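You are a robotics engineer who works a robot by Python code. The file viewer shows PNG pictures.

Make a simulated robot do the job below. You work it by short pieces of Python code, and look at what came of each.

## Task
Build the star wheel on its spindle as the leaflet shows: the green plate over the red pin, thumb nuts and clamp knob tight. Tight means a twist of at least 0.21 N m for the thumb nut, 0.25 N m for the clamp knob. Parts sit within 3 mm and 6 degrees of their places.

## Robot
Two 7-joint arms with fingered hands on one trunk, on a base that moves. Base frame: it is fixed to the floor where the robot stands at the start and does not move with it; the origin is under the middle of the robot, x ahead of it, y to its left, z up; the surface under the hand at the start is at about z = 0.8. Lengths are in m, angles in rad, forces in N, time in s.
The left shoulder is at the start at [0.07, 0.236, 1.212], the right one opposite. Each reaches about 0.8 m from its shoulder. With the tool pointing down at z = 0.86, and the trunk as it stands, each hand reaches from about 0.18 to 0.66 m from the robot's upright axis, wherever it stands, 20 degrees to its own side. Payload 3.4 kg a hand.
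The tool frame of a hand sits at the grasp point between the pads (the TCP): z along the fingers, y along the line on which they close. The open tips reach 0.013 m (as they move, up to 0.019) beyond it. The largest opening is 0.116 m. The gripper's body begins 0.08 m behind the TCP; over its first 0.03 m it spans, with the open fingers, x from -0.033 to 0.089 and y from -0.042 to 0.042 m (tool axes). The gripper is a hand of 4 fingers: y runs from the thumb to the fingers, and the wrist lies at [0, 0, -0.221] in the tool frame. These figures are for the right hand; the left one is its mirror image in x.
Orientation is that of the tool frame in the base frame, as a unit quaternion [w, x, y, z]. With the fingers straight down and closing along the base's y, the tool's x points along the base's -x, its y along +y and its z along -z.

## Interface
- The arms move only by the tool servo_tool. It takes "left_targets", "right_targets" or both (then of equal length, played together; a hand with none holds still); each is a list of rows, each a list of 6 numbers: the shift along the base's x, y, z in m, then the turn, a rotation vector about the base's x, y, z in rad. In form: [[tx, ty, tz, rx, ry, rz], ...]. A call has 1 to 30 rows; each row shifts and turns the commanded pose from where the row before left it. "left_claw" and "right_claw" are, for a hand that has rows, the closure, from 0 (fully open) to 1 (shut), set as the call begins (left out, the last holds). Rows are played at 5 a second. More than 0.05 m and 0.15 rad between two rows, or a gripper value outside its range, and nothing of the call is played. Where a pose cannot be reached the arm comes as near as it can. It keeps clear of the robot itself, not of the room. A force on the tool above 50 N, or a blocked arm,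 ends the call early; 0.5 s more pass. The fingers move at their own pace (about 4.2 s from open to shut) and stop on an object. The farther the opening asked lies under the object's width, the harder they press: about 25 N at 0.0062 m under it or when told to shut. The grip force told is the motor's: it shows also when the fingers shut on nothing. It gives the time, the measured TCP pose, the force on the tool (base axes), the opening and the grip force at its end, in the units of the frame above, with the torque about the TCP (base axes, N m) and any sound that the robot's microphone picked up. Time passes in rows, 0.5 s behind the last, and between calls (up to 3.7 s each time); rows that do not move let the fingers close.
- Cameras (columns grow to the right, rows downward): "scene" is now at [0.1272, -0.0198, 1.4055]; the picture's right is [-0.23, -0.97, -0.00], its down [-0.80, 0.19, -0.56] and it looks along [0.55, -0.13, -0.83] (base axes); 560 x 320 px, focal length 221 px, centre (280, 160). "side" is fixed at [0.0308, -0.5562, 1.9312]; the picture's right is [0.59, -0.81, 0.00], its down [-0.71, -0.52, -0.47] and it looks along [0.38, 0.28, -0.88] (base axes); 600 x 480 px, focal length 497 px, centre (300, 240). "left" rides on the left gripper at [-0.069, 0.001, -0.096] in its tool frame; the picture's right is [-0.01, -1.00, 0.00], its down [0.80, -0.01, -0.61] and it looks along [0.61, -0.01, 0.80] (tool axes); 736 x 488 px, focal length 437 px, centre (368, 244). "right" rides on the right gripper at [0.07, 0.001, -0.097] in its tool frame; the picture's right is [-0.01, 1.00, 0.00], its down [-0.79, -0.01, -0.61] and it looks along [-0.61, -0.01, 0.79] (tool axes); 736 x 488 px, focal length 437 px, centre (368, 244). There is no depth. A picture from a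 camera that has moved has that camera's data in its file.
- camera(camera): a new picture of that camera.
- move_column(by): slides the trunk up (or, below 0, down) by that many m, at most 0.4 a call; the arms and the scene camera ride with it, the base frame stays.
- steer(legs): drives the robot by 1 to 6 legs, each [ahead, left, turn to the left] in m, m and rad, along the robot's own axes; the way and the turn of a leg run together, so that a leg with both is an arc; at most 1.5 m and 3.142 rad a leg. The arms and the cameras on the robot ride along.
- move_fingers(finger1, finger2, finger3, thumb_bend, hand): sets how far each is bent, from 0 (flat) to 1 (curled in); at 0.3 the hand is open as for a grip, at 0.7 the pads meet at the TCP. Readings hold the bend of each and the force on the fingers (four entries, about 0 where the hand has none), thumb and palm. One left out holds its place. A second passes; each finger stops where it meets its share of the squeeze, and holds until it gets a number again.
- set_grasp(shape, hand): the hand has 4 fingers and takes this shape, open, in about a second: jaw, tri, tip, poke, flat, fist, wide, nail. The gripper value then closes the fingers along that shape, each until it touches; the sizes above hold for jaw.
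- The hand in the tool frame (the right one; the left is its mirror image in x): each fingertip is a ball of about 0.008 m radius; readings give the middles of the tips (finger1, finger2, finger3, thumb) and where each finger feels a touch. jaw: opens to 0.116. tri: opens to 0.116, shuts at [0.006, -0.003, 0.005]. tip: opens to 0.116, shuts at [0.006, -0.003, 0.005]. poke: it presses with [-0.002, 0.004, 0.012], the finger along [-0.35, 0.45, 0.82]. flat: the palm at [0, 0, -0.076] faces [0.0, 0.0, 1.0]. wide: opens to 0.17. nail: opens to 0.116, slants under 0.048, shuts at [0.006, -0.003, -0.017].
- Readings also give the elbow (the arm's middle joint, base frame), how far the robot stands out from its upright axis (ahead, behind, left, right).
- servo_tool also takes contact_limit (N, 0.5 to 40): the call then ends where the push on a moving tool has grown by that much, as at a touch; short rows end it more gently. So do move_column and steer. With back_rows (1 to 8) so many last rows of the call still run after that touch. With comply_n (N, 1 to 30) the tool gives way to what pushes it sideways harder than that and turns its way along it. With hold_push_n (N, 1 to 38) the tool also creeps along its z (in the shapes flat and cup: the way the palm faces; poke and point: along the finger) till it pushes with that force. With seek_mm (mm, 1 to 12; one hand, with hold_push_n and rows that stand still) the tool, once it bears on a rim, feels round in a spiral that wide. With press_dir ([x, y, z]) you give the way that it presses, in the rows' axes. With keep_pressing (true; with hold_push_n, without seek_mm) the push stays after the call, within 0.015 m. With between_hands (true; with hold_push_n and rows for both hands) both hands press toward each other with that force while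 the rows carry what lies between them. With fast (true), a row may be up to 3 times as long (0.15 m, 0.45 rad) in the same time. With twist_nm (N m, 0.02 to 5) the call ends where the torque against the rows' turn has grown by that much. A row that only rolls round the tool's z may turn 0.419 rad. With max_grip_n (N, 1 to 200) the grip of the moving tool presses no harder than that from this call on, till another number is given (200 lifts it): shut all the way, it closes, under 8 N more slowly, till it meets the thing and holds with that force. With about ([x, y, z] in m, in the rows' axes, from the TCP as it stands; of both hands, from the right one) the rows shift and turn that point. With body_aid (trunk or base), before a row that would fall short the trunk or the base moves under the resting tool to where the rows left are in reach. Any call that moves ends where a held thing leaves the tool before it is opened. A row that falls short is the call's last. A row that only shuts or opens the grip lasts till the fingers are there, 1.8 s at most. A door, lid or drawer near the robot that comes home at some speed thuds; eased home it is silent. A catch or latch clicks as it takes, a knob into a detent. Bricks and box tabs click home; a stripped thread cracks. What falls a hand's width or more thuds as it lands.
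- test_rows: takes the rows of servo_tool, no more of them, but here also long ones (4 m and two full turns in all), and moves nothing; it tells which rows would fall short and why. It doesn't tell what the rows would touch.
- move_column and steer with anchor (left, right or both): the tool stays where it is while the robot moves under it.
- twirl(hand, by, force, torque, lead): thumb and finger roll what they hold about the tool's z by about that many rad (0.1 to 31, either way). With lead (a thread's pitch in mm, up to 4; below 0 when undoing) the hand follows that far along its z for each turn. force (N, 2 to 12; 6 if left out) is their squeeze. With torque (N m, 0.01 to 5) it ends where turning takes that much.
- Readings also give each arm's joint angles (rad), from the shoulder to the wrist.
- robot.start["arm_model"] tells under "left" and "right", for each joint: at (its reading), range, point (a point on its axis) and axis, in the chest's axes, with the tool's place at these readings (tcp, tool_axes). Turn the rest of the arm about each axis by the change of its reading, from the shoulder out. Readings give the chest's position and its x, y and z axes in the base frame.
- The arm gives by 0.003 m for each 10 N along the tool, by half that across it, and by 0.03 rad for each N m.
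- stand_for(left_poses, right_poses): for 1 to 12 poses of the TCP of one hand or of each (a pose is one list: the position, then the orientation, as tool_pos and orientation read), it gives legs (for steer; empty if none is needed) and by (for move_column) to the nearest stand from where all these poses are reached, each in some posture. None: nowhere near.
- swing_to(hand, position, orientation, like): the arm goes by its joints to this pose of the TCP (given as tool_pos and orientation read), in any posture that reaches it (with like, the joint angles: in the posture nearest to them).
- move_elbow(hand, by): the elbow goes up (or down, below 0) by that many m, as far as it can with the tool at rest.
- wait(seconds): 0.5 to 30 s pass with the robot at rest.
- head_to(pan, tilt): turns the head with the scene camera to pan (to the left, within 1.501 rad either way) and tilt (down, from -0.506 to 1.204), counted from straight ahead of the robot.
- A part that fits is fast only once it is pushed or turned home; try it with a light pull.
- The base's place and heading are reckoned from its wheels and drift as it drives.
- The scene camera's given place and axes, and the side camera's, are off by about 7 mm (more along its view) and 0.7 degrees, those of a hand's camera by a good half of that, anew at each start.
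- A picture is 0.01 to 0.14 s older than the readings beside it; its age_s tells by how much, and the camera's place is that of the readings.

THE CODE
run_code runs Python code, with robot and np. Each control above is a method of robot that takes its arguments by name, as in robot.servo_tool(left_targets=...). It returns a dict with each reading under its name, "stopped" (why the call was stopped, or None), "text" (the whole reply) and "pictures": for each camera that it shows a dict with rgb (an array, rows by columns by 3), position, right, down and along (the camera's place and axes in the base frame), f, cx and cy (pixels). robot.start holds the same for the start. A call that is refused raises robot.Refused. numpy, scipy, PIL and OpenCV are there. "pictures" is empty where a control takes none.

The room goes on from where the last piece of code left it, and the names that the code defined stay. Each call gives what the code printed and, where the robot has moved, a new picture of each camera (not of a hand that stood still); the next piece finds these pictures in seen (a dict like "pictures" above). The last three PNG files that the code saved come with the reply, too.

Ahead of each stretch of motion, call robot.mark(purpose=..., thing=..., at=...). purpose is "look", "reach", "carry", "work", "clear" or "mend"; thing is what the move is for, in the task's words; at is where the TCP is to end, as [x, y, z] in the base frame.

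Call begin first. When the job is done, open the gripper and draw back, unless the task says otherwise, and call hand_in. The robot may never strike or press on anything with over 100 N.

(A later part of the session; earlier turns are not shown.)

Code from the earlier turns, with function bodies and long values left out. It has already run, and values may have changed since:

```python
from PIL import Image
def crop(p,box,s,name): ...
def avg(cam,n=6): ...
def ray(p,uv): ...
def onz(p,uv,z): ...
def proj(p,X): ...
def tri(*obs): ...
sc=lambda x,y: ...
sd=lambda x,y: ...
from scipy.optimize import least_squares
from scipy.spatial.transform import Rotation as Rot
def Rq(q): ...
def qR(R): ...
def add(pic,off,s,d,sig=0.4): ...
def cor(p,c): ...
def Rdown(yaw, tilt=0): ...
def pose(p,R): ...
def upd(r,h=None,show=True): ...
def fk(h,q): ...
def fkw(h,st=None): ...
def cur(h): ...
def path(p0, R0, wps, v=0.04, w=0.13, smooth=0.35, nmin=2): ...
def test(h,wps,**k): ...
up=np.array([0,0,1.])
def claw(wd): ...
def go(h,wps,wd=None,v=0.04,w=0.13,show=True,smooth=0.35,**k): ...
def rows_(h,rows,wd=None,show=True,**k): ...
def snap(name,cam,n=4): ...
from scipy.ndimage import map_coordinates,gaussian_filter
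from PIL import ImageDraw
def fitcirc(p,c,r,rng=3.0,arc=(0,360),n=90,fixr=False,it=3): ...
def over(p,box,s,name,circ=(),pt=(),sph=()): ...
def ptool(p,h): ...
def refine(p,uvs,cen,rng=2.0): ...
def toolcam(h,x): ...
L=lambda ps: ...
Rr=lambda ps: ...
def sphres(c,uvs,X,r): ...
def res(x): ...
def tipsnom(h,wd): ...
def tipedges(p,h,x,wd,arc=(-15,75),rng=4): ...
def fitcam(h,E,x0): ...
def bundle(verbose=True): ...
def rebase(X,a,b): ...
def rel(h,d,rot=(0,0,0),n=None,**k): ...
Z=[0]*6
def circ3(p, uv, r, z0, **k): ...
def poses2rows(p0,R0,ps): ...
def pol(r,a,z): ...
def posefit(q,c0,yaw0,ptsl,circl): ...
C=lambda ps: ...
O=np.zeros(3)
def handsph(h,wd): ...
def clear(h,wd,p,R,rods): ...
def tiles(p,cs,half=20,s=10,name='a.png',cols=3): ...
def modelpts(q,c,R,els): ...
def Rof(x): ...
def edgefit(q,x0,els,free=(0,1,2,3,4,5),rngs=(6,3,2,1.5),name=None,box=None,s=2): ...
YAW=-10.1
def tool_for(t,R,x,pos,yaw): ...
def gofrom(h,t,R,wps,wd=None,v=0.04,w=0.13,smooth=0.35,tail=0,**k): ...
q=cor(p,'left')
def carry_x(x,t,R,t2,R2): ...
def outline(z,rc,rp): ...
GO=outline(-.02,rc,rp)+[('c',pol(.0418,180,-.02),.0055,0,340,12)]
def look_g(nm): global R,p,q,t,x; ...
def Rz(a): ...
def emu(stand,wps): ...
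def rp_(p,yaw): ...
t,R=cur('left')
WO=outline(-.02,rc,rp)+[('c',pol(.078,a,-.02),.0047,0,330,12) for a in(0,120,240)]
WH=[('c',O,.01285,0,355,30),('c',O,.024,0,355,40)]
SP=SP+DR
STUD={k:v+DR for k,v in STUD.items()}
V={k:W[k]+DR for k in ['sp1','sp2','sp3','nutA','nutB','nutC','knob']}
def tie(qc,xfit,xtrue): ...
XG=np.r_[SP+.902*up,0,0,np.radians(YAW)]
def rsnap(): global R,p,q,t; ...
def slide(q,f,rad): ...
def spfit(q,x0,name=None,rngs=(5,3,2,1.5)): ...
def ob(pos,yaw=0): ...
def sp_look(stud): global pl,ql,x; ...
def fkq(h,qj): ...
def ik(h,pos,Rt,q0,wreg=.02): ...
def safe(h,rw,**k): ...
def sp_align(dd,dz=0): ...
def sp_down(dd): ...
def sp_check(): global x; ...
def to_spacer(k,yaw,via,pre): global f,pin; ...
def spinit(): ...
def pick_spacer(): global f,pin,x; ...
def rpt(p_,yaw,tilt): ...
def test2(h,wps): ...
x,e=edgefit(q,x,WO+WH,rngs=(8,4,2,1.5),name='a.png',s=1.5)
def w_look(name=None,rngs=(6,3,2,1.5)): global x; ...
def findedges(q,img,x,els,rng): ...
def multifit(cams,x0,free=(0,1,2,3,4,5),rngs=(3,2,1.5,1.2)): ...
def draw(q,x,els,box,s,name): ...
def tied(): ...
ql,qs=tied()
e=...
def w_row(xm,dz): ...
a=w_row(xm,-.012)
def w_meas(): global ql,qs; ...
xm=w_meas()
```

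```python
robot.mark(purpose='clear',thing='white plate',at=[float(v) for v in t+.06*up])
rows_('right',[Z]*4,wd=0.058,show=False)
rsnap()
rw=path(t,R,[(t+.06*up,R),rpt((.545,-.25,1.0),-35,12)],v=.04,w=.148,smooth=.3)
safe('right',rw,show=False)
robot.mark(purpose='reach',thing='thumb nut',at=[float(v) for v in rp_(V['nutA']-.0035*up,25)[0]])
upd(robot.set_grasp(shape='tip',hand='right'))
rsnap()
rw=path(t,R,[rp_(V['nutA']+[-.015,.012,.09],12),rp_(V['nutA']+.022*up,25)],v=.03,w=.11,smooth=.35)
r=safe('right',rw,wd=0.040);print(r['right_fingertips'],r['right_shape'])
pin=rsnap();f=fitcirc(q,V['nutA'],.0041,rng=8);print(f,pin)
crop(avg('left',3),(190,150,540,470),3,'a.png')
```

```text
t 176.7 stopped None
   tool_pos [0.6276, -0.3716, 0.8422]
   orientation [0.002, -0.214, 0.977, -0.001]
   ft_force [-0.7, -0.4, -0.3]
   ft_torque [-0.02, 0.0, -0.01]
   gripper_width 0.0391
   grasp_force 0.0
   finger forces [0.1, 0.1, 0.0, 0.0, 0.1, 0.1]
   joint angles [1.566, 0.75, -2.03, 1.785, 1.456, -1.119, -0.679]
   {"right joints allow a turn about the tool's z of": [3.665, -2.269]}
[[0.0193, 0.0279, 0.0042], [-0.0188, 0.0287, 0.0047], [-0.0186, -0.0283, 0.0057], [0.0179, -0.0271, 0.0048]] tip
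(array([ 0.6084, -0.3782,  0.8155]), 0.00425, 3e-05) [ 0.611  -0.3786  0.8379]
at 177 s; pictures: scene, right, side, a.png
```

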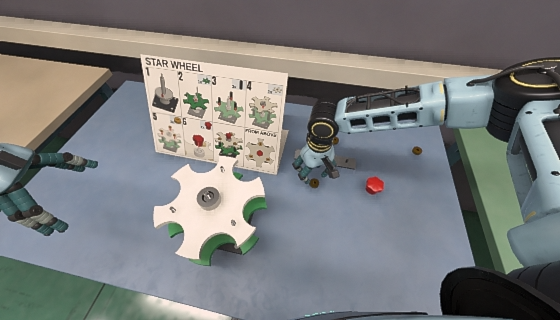

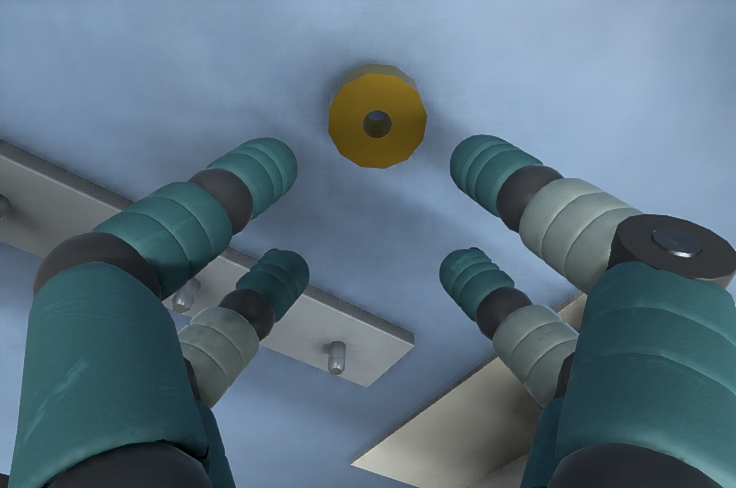

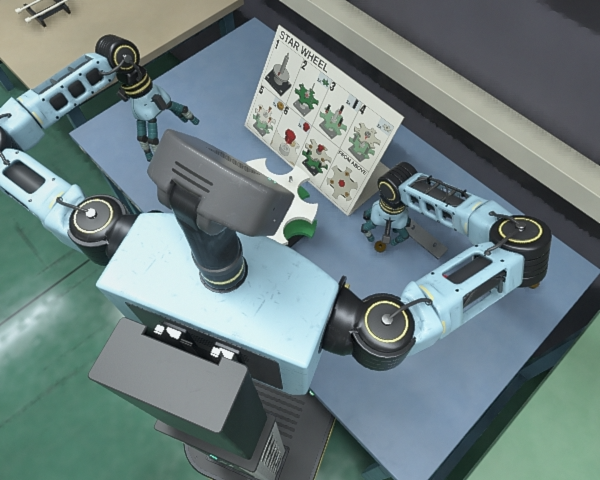

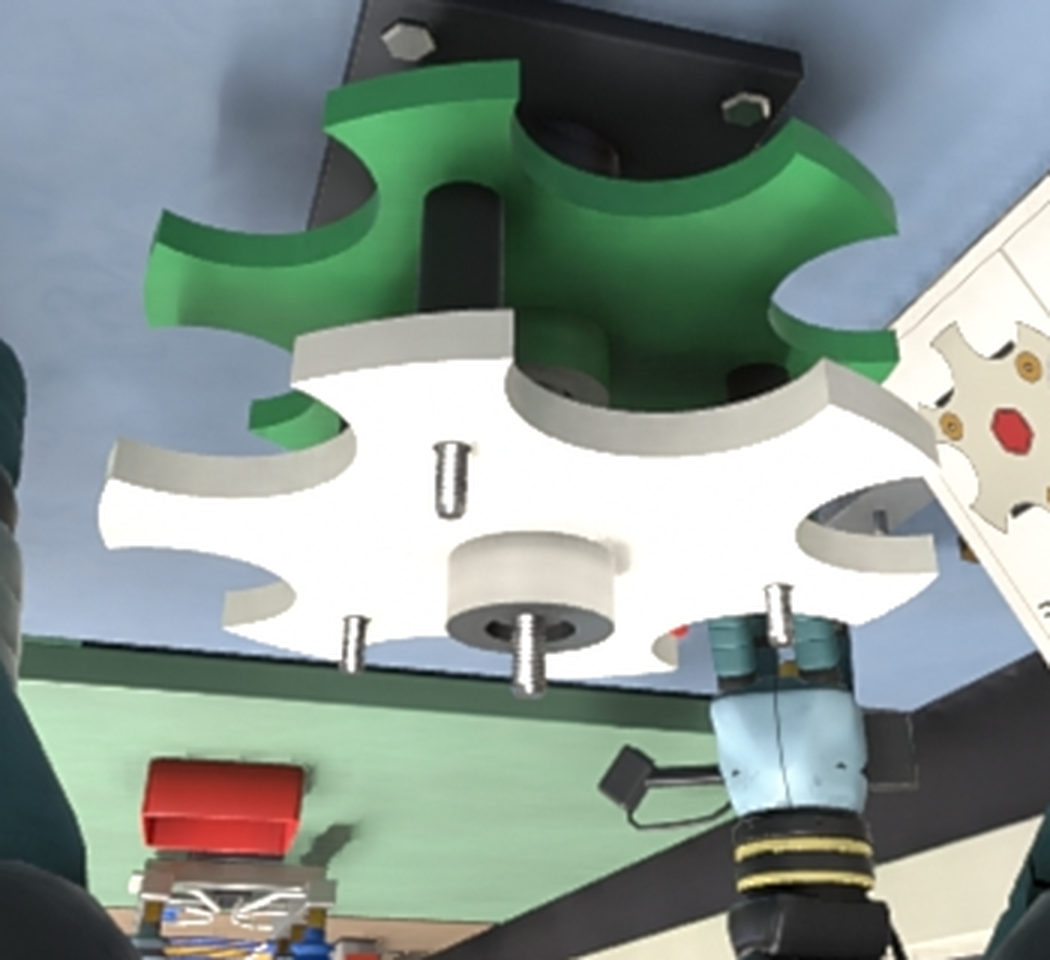

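```python
_mp=modelpts
def modelpts(q,c,R,els):
    X=[];N=[]
    for e in els:
        if e[0]=='s':
            _,a,b,n=e;u=np.linspace(.2,.8,n)[:,None];X.append(c+(a+(b-a)*u)@R.T);N.append(np.tile(R@(b-a)/np.linalg.norm(b-a),(n,1)))
        else:
            a,b=_mp(q,c,R,[e]);X.append(a);N.append(b)
    return np.concatenate(X),np.concatenate(N)
def nutels(rr=.015,bore=True): return [('s',pol(rr,a-15,0),pol(rr,a+15,0),5) for a in range(0,360,30)]+([('c',O,.00425,0,345,24)] if bore else [])
def nutfit(q,c,free=(0,1,2,5),bore=True,yaws=range(0,30,5),rngs=(3,2,1.5)):
    best=None
    for a in yaws:
        x_,e=edgefit(q,np.r_[c,0,0,np.radians(a)],nutels(bore=bore),free=free,rngs=rngs)
        sc_=e[0]+.3*(1-e[1]/e[2])
        if best is None or sc_<best[0]: best=(sc_,x_,e)
    return best[1:]
x,e=nutfit(q,f[0]);print(x[:3],np.degrees(x[5])%30,e);draw(q,x,nutels(),(310,50,450,190),6,'a.png')
print(np.degrees(np.arctan2(R[1,1],R[0,1]))-90)
```

```text
[ 0.609  -0.3779  0.8139] 19.465959247852545 (0.1, 84, 84)
24.851649742873576
at 177 s; pictures: a.png
```

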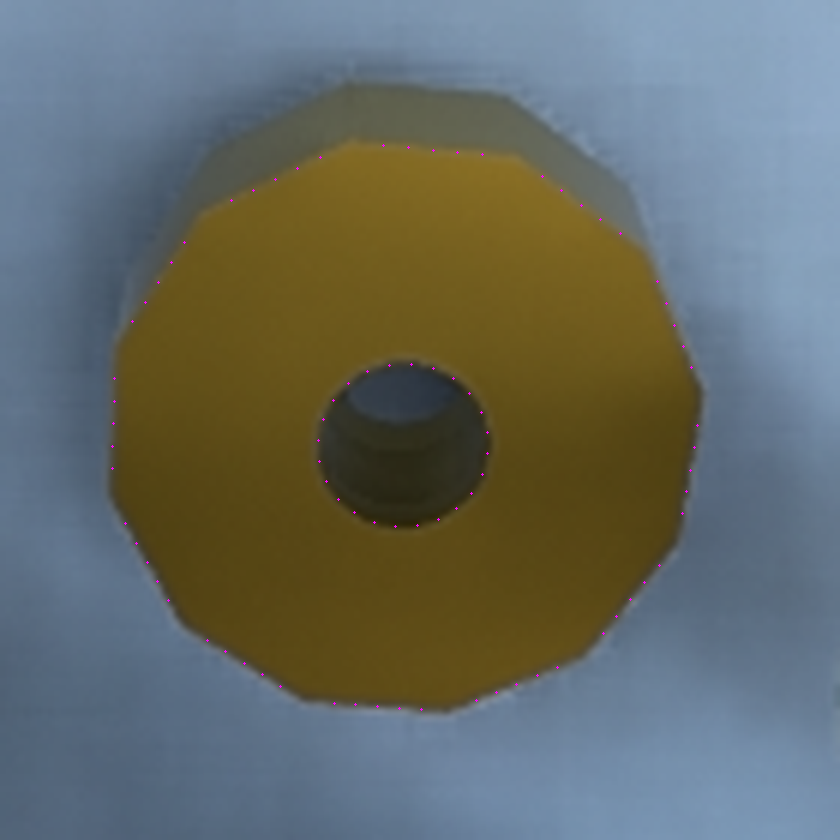

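```python
def toolyaw(R): return np.degrees(np.arctan2(R[1,1],R[0,1]))-90
def nut_down(depth=.0035):
    global x,pin
    dy=(np.degrees(x[5])-toolyaw(R)+15)%30-15
    tg=rp_(x[:3]-depth*up,toolyaw(R)+dy);d=np.r_[tg[0]-t,Rot.from_matrix(tg[1]@R.T).as_rotvec()]
    rw=[d*[.5,.5,.2,.5,.5,.5]]*2+[d*[0,0,.2,0,0,0]]*2+[d*[0,0,.1,0,0,0]]*2
    r=safe('right',rw,contact_limit=4)
    pin=rsnap();f=fitcirc(q,x[:3],.00425,rng=9);x,e=nutfit(q,f[0],yaws=[np.degrees(x[5])]);print(x[:3],e,'nut top from pinch (tool)',R.T@(x[:3]-pin))
nut_down()
```

```text
t 178.3 stopped None
   tool_pos [0.6257, -0.3722, 0.8131]
   orientation [0.001, -0.168, 0.986, 0.002]
   ft_force [0.3, -1.0, 1.4]
   ft_torque [-0.06, -0.01, 0.03]
   gripper_width 0.0392
   grasp_force 0.0
   finger forces [0.0, 0.1, 0.0, 0.0, 1.6, 0.0]
   joint angles [1.517, 0.724, -2.063, 1.738, 1.424, -1.052, -0.585]
   {'right_touch': [None, None, None, [0.0217, -0.0299, 0.014]], "right joints allow a turn about the tool's z of": [3.665, -2.269]}
[ 0.609  -0.3776  0.8152] (0.12, 84, 84) nut top from pinch (tool) [-0.0001  0.0009 -0.0048]
at 178 s; pictures: scene, right, side
```

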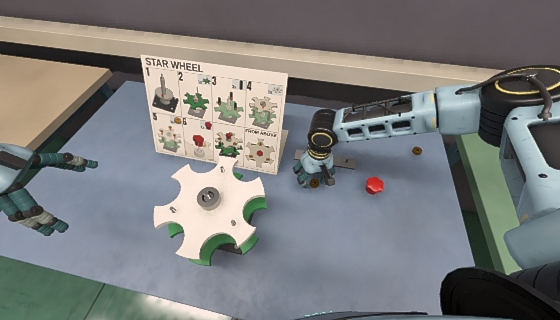

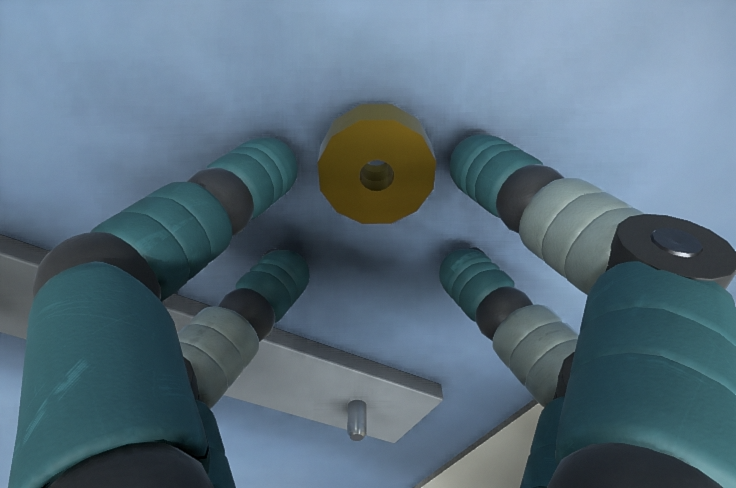

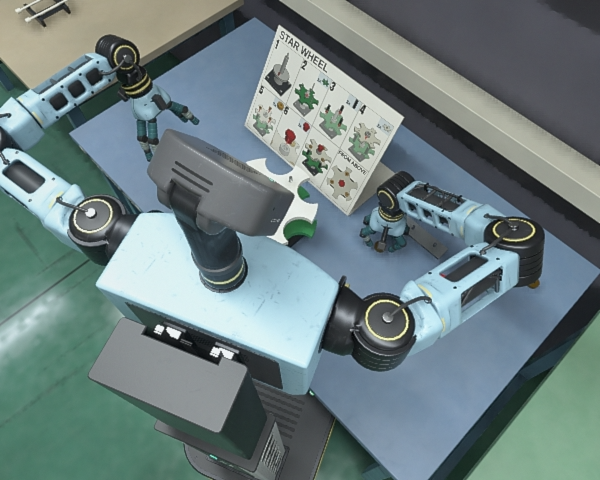

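```python
d=x[:3]-pin
r=rows_('right',[np.r_[d[:2]*.5,.001,0,0,0]]+[Z]*7,wd=0.0,max_grip_n=10);print(r['right_fingertips'])
def nut_look(name='a.png',bore=True):
    global x
    t0,R0=t,R;rsnap();x0=carry_x(x,t0,R0,t,R)
    f=fitcirc(q,x0[:3],.0147,rng=9);x0[:2]=f[0][:2]
    x,e=edgefit(q,x0,nutels(bore=bore),rngs=(4,3,2,1.5));print('nut',x[:3],np.degrees(x[3:]),e,'in tool',R.T@(x[:3]-t))
    if name: draw(q,x,nutels(),(260,70,480,290),4,name)
    return R.T@(x[:3]-t)
h0=nut_look()
```

```text
t 180.6 stopped None
   tool_pos [0.6262, -0.3729, 0.8142]
   orientation [0.002, -0.168, 0.986, 0.003]
   ft_force [-0.1, 0.3, 0.3]
   ft_torque [0.01, 0.03, -0.01]
   gripper_width 0.0168
   grasp_force 9.8
   finger forces [4.9, 0.0, 0.0, 0.0, 4.6, 0.0]
   joint angles [1.515, 0.724, -2.061, 1.74, 1.422, -1.054, -0.583]
   {'left_mean force': [-0.1, -0.19, -0.03], 'right_mean force': [-0.11, -0.07, 0.36], 'right_touch': [[0.0179, 0.0123, 0.0043], None, None, [0.0186, -0.0152, 0.0042]], "right joints allow a turn about the tool's z of": [3.665, -2.269]}
[[0.0199, 0.0194, 0.0039], [-0.0196, 0.0066, 0.0044], [-0.0185, -0.0051, 0.0048], [0.0181, -0.0212, 0.0043]]
nut [ 0.6087 -0.3776  0.8153] [ 0.1574 -0.1433 18.2494] (0.16, 76, 84) in tool [ 0.0184 -0.0003  0.0005]
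at 181 s; pictures: scene, right, side, a.png
```

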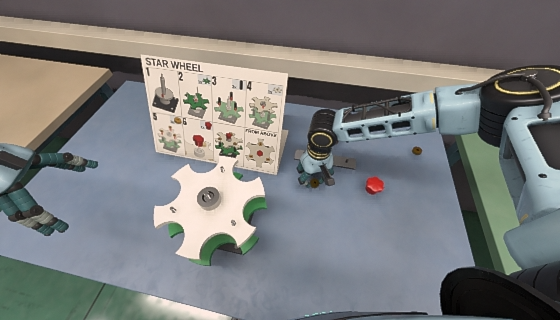

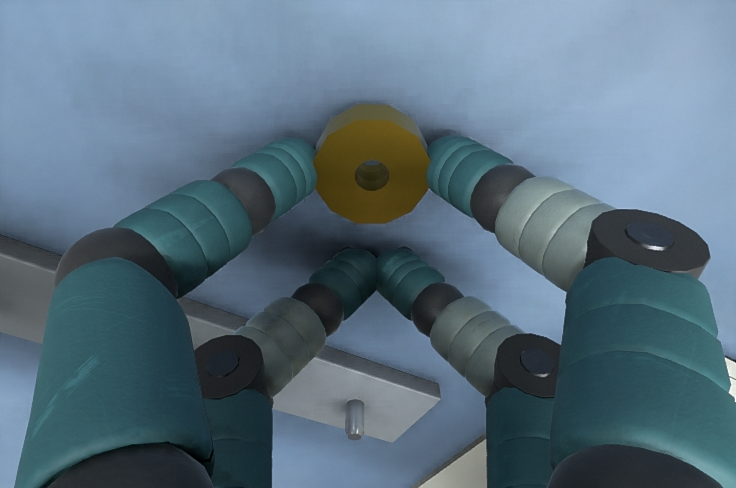

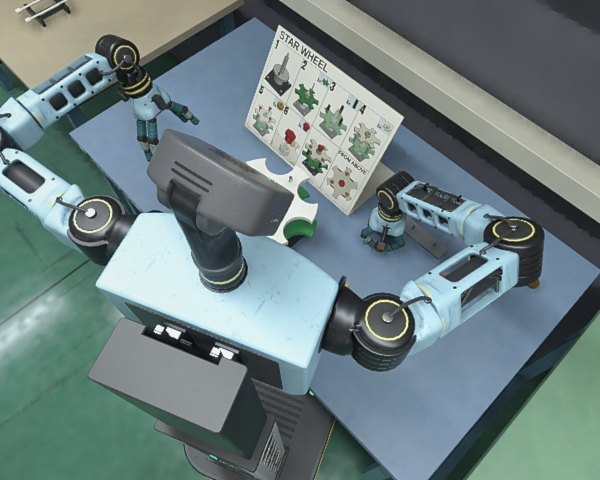

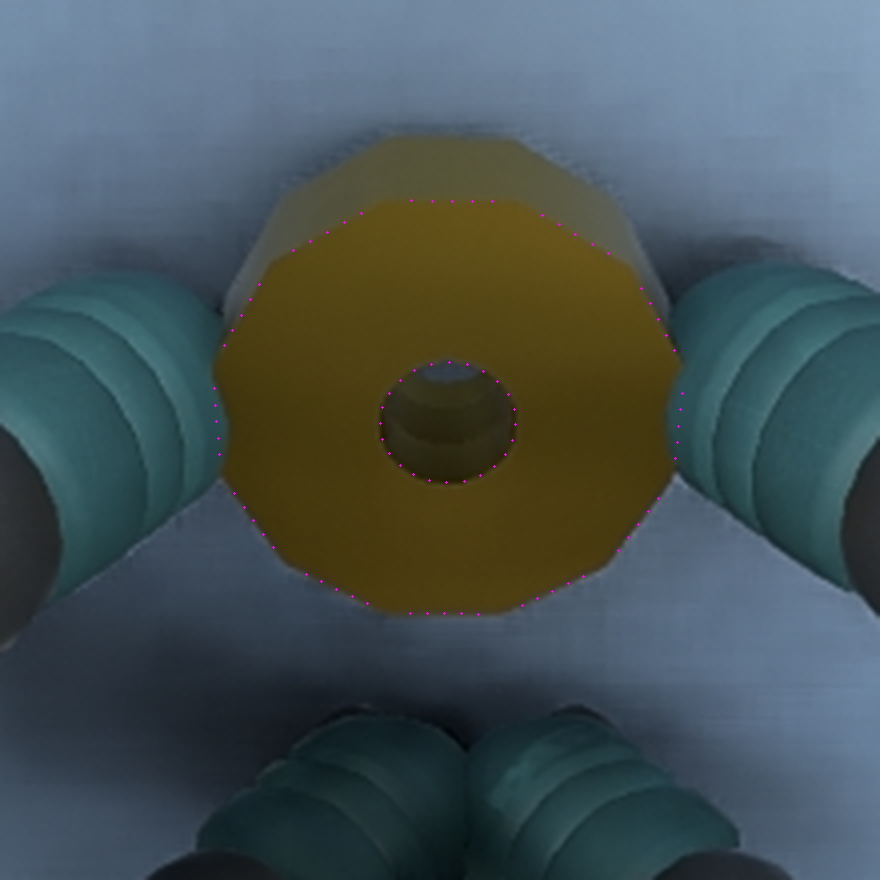

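```python
XW=np.r_[SP+.9735*up,0,0,np.radians(110.0)]
def rodsN(k): return [(STUD[j]+.971*up,.015) for j in STUD if j!=k]+[(SP+.974*up,.024),(SP+.996*up,.005)]
print(np.min([clear('right',.036,*rp_(STUD['s1']+.962*up,y),rodsN('s1')) for y in range(0,360,5)],0))
print(test2('right',[rp_((.585,-.3,1.0),80),rp_(STUD['s1']+.99*up,145)]+[rp_(STUD['s1']+.97*up,y) for y in range(145,-161,-30)]))
robot.mark(purpose='carry',thing='thumb nut',at=[float(v) for v in rp_(STUD['s1']+.975*up,145)[0]])
r=safe('right',[[0,0,.004,0,0,0],[0,0,.008,0,0,0],[0,0,.012,0,0,0]])
h1=nut_look(None);assert np.linalg.norm(h1-h0)<.002
def nob(pos,yaw): Rk=Rdown(yaw);return (np.array(pos)-Rk@h1,Rk)
wps=[nob((.582,-.30,1.005),85),nob(STUD['s1']+[.002,-.02,1.012],138),nob(STUD['s1']+.993*up,145)]
r=safe('right',path(t,R,wps,v=.035,w=.148,smooth=.35))
h1=nut_look(None)
```

```text
[ 0.0582  0.0582 -0.0032  0.0049]
every row is in reach
t 182.0 stopped None
   tool_pos [0.6265, -0.3722, 0.8377]
   orientation [0.002, -0.168, 0.986, 0.003]
   ft_force [-0.3, 0.2, -0.8]
   ft_torque [-0.02, 0.01, 0.01]
   gripper_width 0.0162
   grasp_force 10.1
   finger forces [8.3, 0.0, 0.0, 0.1, 8.1, 0.0]
   joint angles [1.559, 0.756, -2.037, 1.787, 1.447, -1.103, -0.585]
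   {'right_touch': [[0.0188, 0.0138, 0.0043], None, None, [0.0193, -0.0151, 0.0045]], "right joints allow a turn about the tool's z of": [3.665, -2.269]}
nut [ 0.6085 -0.3774  0.8391] [-0.486  -0.3908 17.1143] (0.17, 82, 84) in tool [ 0.0184 -0.0005  0.0005]
t 185.9 stopped None
   tool_pos [0.5408, -0.1301, 0.9917]
   orientation [0.002, 0.954, -0.301, -0.003]
   ft_force [0.5, -0.3, 0.3]
   ft_torque [-0.01, -0.01, 0.0]
   gripper_width 0.0164
   grasp_force 10.1
   finger forces [9.3, 0.0, 0.1, 0.1, 9.4, 0.0]
   joint angles [1.707, 0.037, -1.712, 1.443, 1.728, -1.456, -2.454]
   {'right_touch': [[0.0185, 0.0122, 0.0036], None, None, [0.0195, -0.0148, 0.0033]], "right joints allow a turn about the tool's z of": [5.76, -0.524]}
nut [ 0.5576 -0.1382  0.9927] [ -0.8576   0.6322 142.8102] (0.15, 77, 84) in tool [ 0.0184 -0.001   0.0002]
at 186 s; pictures: scene, right, side
```

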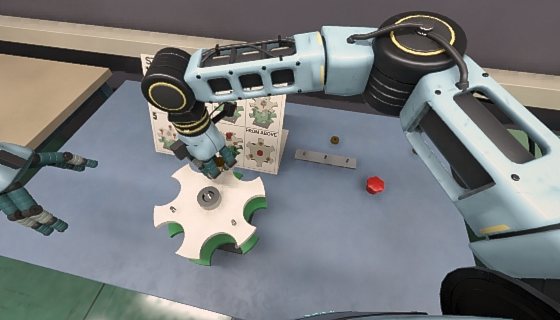

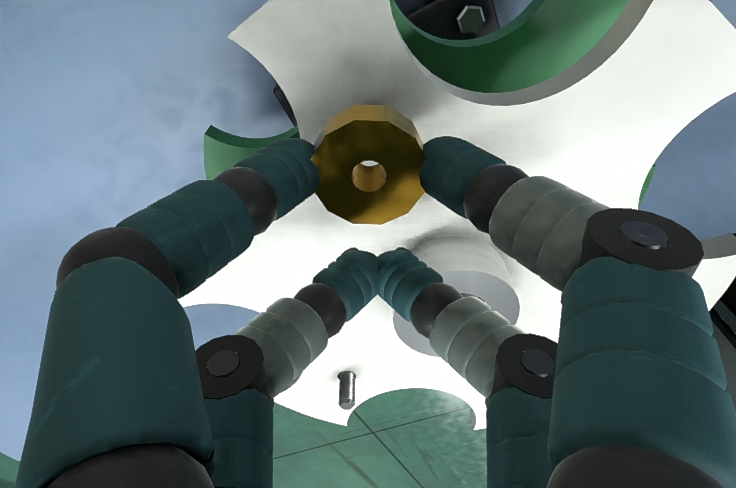

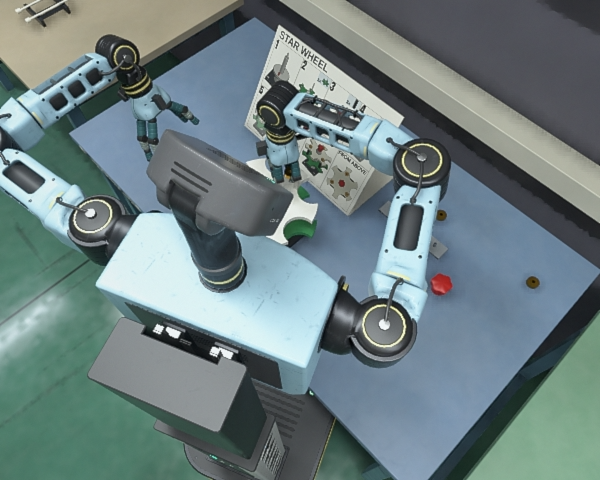

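```python
ql=cor(avg('left',4),'left');a,e=edgefit(ql,XG,GO,free=(0,1,2,5),rngs=(5,2,1.5));ql=tie(ql,a,XG)
xw_,e=edgefit(ql,XW,WO+WH,free=(0,1,2,5),rngs=(3,2,1.5));print('white by left',xw_[:3]-SP,np.degrees(xw_[5]),e)
def stud_look(k,top=.971,hgt=.012,rad=.015):
    global ql
    c=STUD[k] if k in STUD else SP
    xg,e=edgefit(q,XW,WO,free=(0,1,2,5),rngs=(9,4,2,1.5),name='a.png',s=1.5);print('white by right cam',xg[:3]-XW[:3],np.degrees(xg[5]),e)
    st=xg[:3]+Rof(xg)@(Rof(XW).T@(c+top*up-XW[:3]));bot=x[:3]+Rof(x)@[0,0,-hgt];print('stud top - part bottom',st-bot)
    ql=cor(avg('left',4),'left');a,e=edgefit(ql,XW,WO,free=(0,1,2,5),rngs=(5,2,1.5));ql=tie(ql,a,XW)
    off=st-(c+top*up);u=proj(ql,c+top*up).astype(int)
    over(ql,(u[0]-45,u[1]-35,u[0]+45,u[1]+55),10,'b.png',circ=[(x[:3]-off,rad),(c+top*up,.003)],pt=[bot-off])
    return st-bot
dd=stud_look('s1')
```

```text
white by left [0.0001 0.0018 0.9744] 110.03836176271778 (0.29, 218, 232)
white by right cam [-0.0002  0.0007  0.0014] 110.14066806991377 (0.29, 83, 162)
stud top - part bottom [ 0.      0.0009 -0.0083]
at 186 s; pictures: a.png, b.png
```

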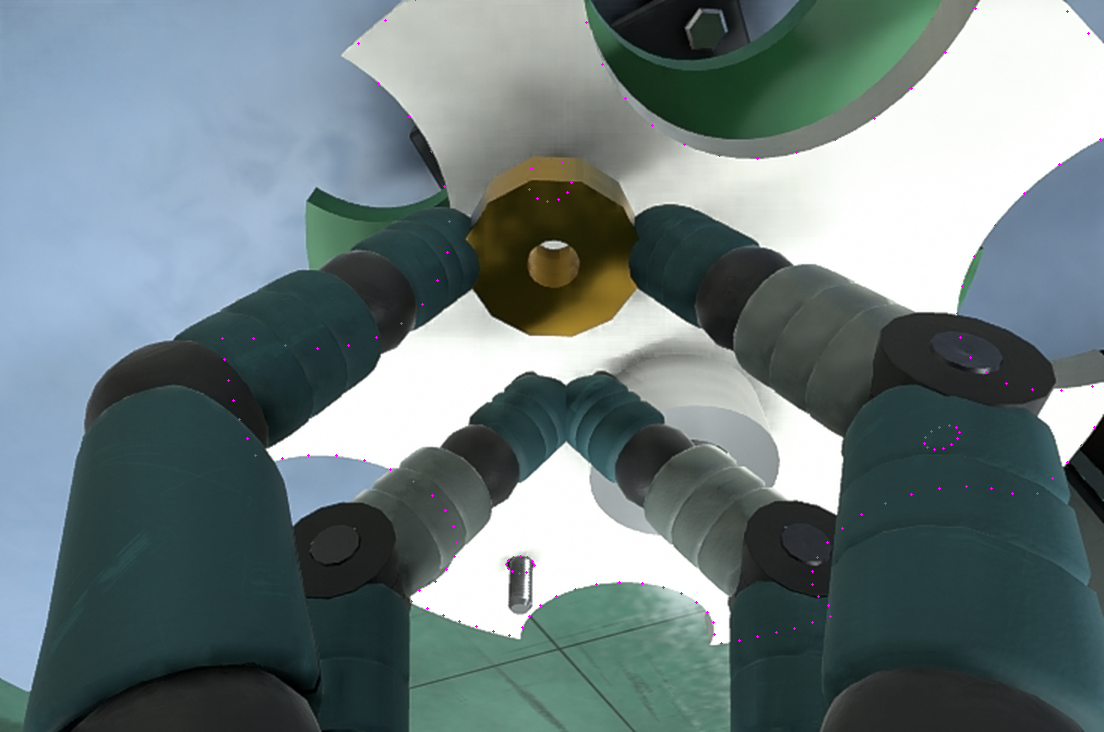

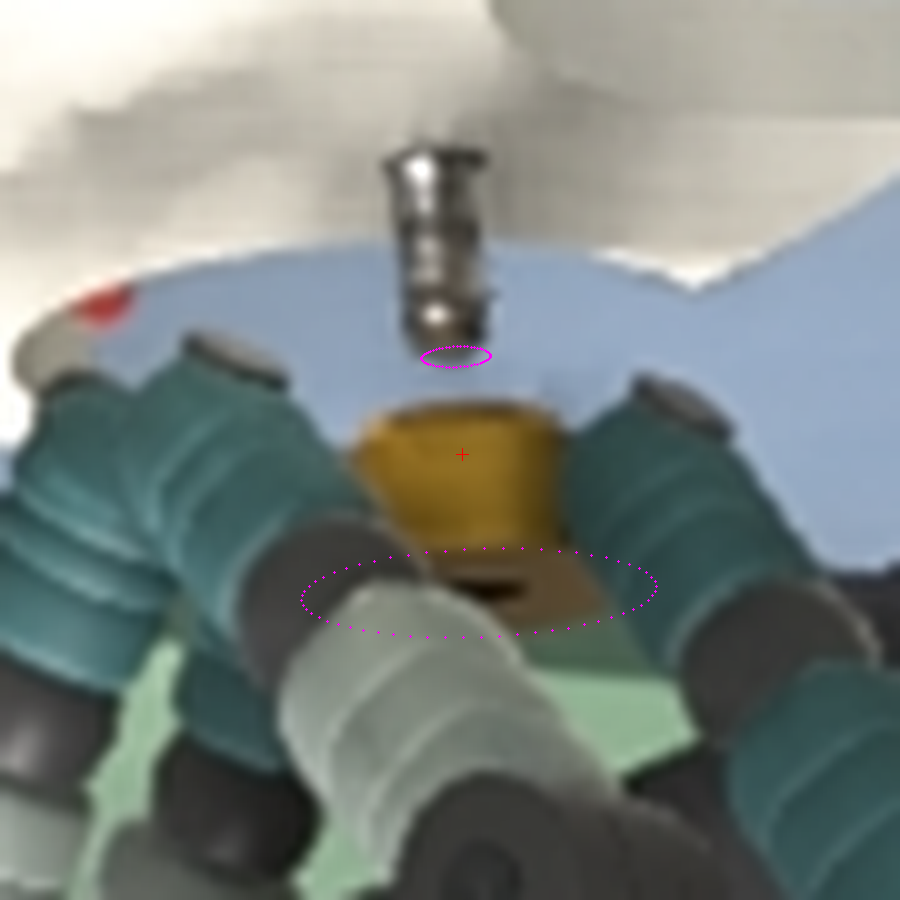

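```python
def nut_set(dxy,dz,hgt=.012,extra=.007):
    bot=x[:3]+Rof(x)@[0,0,-hgt];rv=-np.r_[x[3:5],0];sh=np.r_[dxy,-.002]-np.cross(rv,bot-t)
    n=int(np.ceil((-dz+extra-.002)/.002))
    return safe('right',[np.r_[sh,rv]]+[[0,0,-.002,0,0,0]]*n,contact_limit=4)
r=nut_set([-.0005,.0005],dd[2])
h1=nut_look('c.png');dd=stud_look('s1')
```

```text
t 187.9 stopped None
   tool_pos [0.5395, -0.1286, 0.9772]
   orientation [-0.008, 0.953, -0.302, 0.0]
   ft_force [-0.7, -0.3, -0.5]
   ft_torque [0.01, -0.01, 0.0]
   gripper_width 0.0162
   grasp_force 9.9
   finger forces [8.8, 0.0, 0.1, 0.0, 7.9, 0.0]
   joint angles [1.688, 0.044, -1.745, 1.461, 1.7, -1.401, -2.442]
   {'right_touch': [[0.0181, 0.013, 0.0039], None, None, [0.0194, -0.0147, 0.0036]], "right joints allow a turn about the tool's z of": [5.585, -0.524]}
nut [ 0.5568 -0.1376  0.9761] [  0.0333  -0.6019 143.0508] (0.13, 80, 84) in tool [ 0.0183 -0.0005  0.0004]
white by right cam [-0.0008  0.0009  0.0008] 110.16129227868943 (0.34, 78, 162)
stud top - part bottom [-0.      0.0003  0.0077]
at 188 s; pictures: scene, right, side, c.png, a.png, b.png
```

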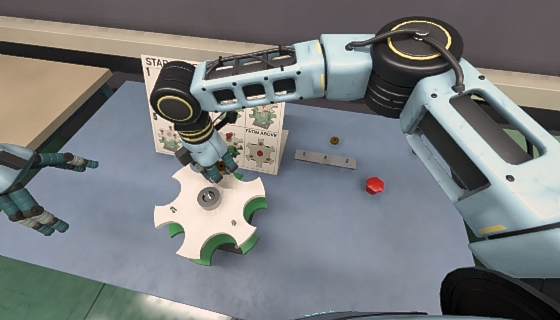

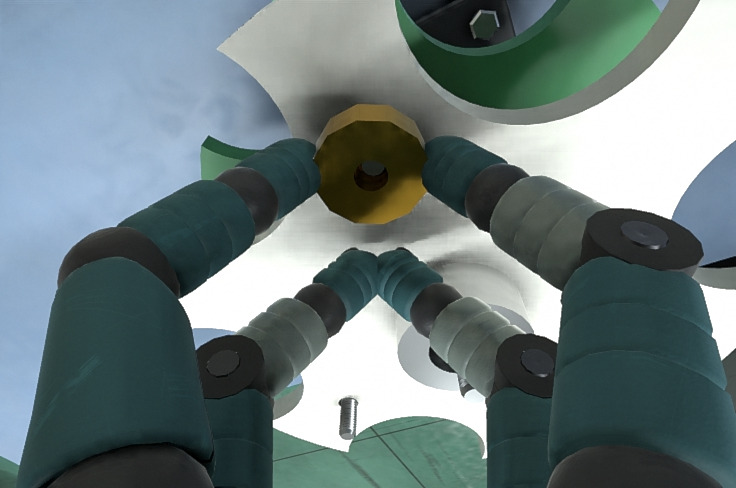

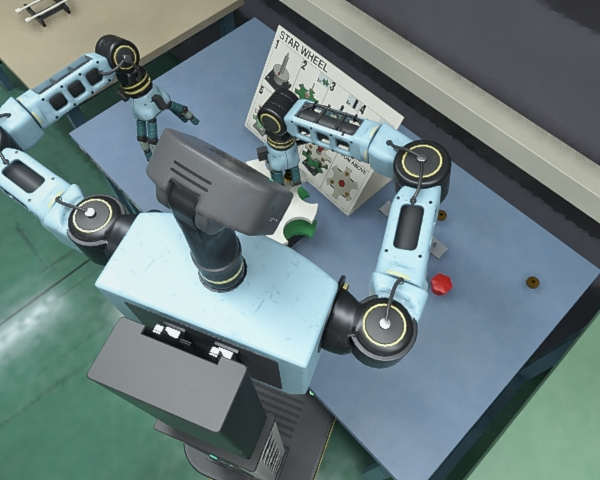

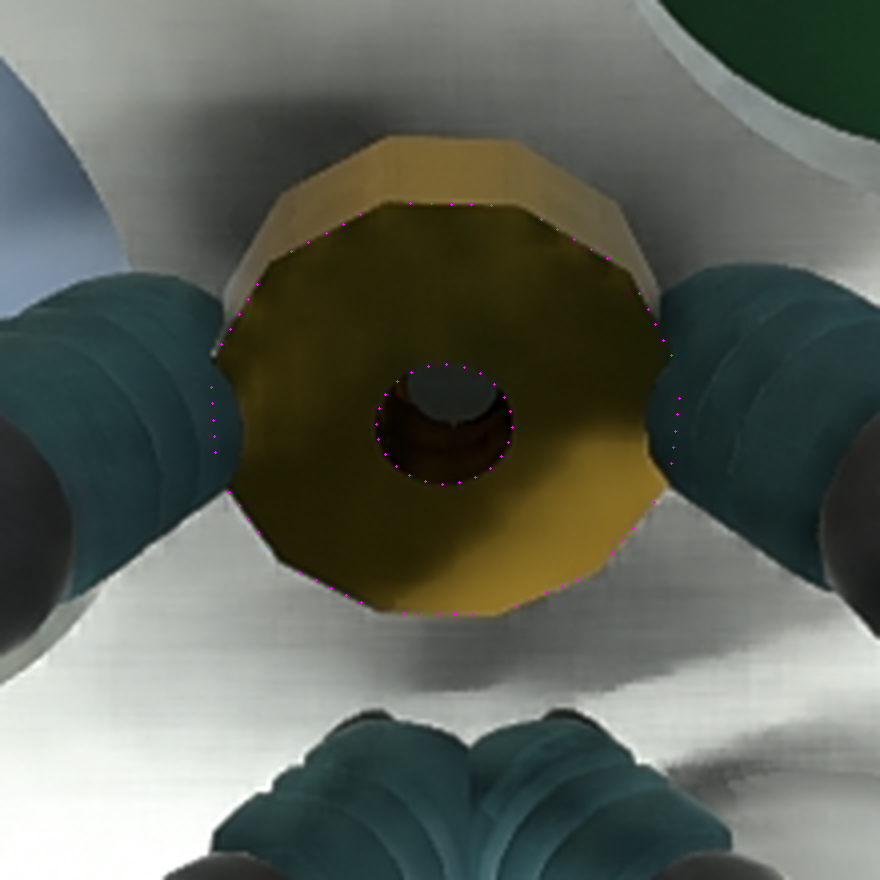

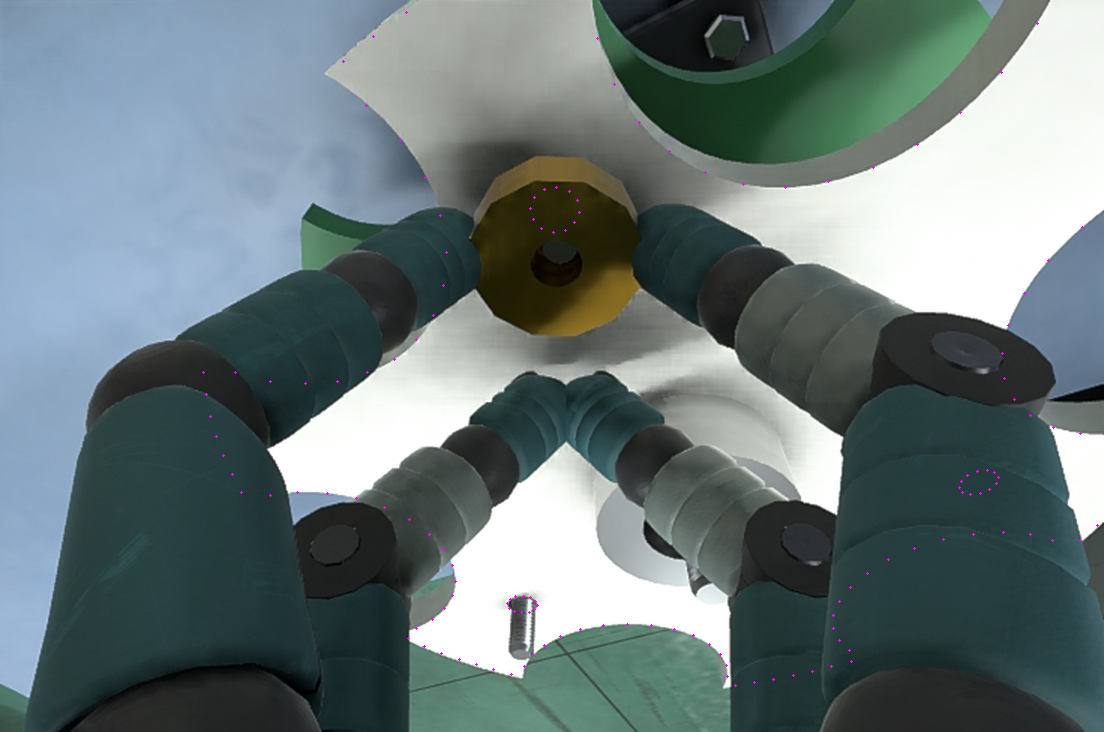

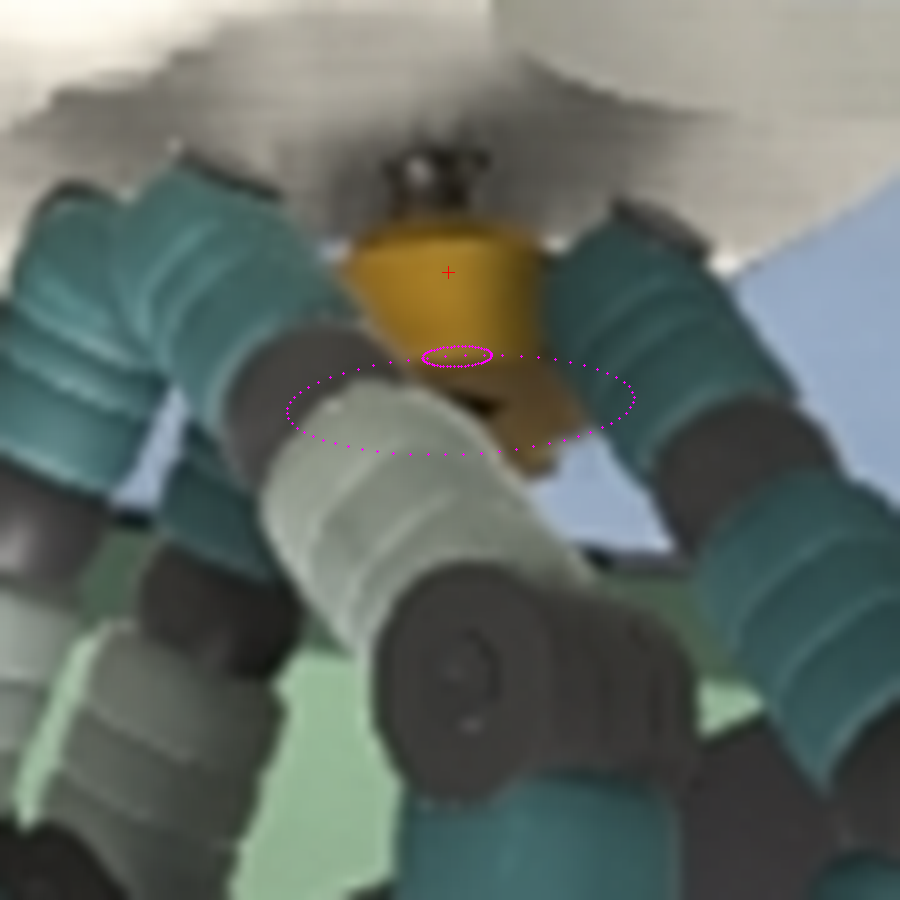

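```python
r=safe('right',[[0,0,-.0012,0,0,0]]*9,contact_limit=3)
h1=nut_look('c.png')
def nut_h():
    xg,e=edgefit(q,XW,WO,free=(0,1,2,5),rngs=(9,4,2,1.5));print('top over white plate',round(x[2]-xg[2]+.02,4),e);return xg
xg=nut_h()
```

```text
t 189.6 stopped stopped in row 6 (right hand): the force on the tool changed by as much as was asked; the commanded pose now lies on the row's line, as far along as the tool got
   tool_pos [0.5412, -0.1293, 0.9728]
   orientation [-0.007, 0.954, -0.301, 0.001]
   ft_force [0.2, -0.1, -0.4]
   ft_torque [-0.04, 0.03, -0.01]
   gripper_width 0.0162
   grasp_force 9.7
   finger forces [9.0, 0.1, 0.0, 0.0, 8.4, 0.1]
   joint angles [1.681, 0.044, -1.747, 1.463, 1.693, -1.4, -2.44]
   {'right_touch': [[0.0176, 0.013, 0.0041], None, None, [0.0193, -0.0146, 0.0032]], "right joints allow a turn about the tool's z of": [5.585, -0.524], 'stopped in row 6 (right hand)': "the force on the tool changed by as much as was asked; the commanded pose now lies on the row's line, as far along as the tool got"}
nut [ 0.5564 -0.138   0.9741] [ -0.1256   0.171  142.4582] (0.11, 76, 84) in tool [ 0.0186 -0.0006 -0.    ]
top over white plate 0.0188 (0.29, 75, 162)
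at 190 s; pictures: scene, right, side, c.png
```

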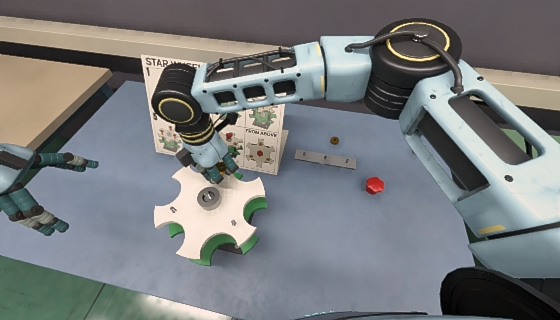

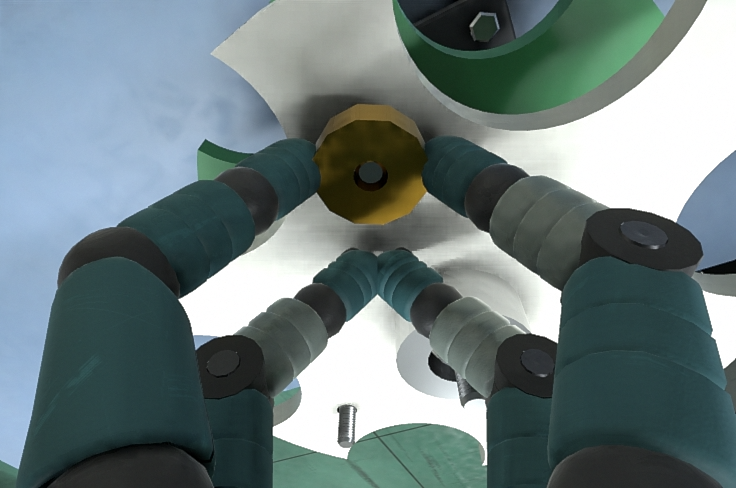

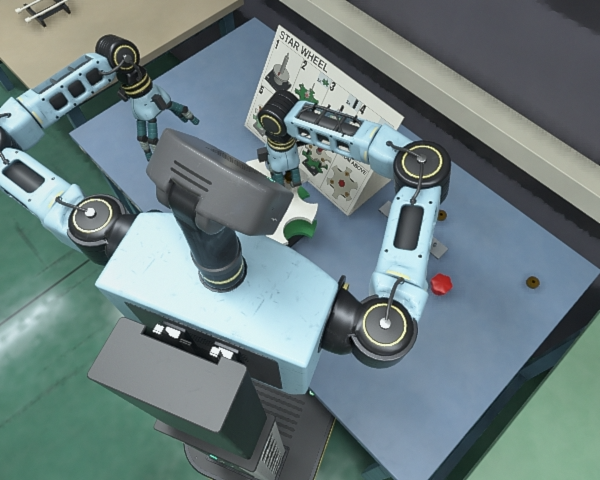

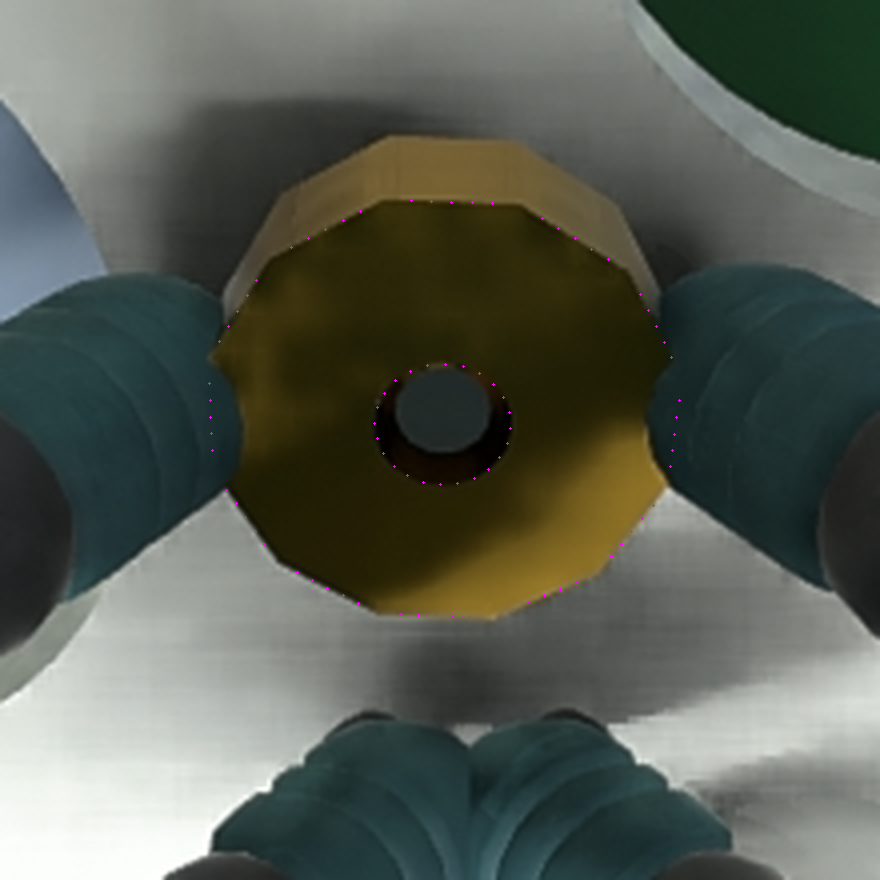

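```python
robot.mark(purpose='work',thing='thumb nut',at=[float(v) for v in rp_(STUD['s1']+.962*up,-120)[0]])
ab=[float(v) for v in R@h1]
try:
    r=rows_('right',[[0,0,0,0,0,-a] for a in [.15]+[.3]*8+[.15]],about=ab,hold_push_n=2,twist_nm=.25)
except robot.Refused as ex:
    print('refused',ex)
    r=rows_('right',[[0,0,0,0,0,-.149]]*18,about=ab,hold_push_n=2,twist_nm=.25)
h1=nut_look('c.png');xg=nut_h()
```

```text
refused row 2 steps farther than a row can; nothing moved
t 193.9 stopped None
   tool_pos [0.5736, -0.1413, 0.9717]
   orientation [0.0, 0.076, 0.997, -0.009]
   ft_force [-0.2, 1.7, 1.3]
   ft_torque [0.05, 0.03, 0.0]
   gripper_width 0.0162
   grasp_force 10.0
   finger forces [9.6, 0.1, 0.0, 0.0, 8.4, 0.1]
   joint angles [1.644, 0.063, -1.721, 1.367, 1.672, -1.459, 0.134]
   {'right_touch': [[0.0183, 0.013, 0.0042], None, None, [0.019, -0.015, 0.0035]], "right joints allow a turn about the tool's z of": [3.142, -3.142]}
nut [ 0.557  -0.1398  0.9749] [ -0.1883  -0.2695 -10.2079] (0.09, 78, 84) in tool [ 0.0186 -0.0007 -0.    ]
top over white plate 0.0187 (0.15, 27, 162)
at 194 s; pictures: scene, right, side, c.png
```

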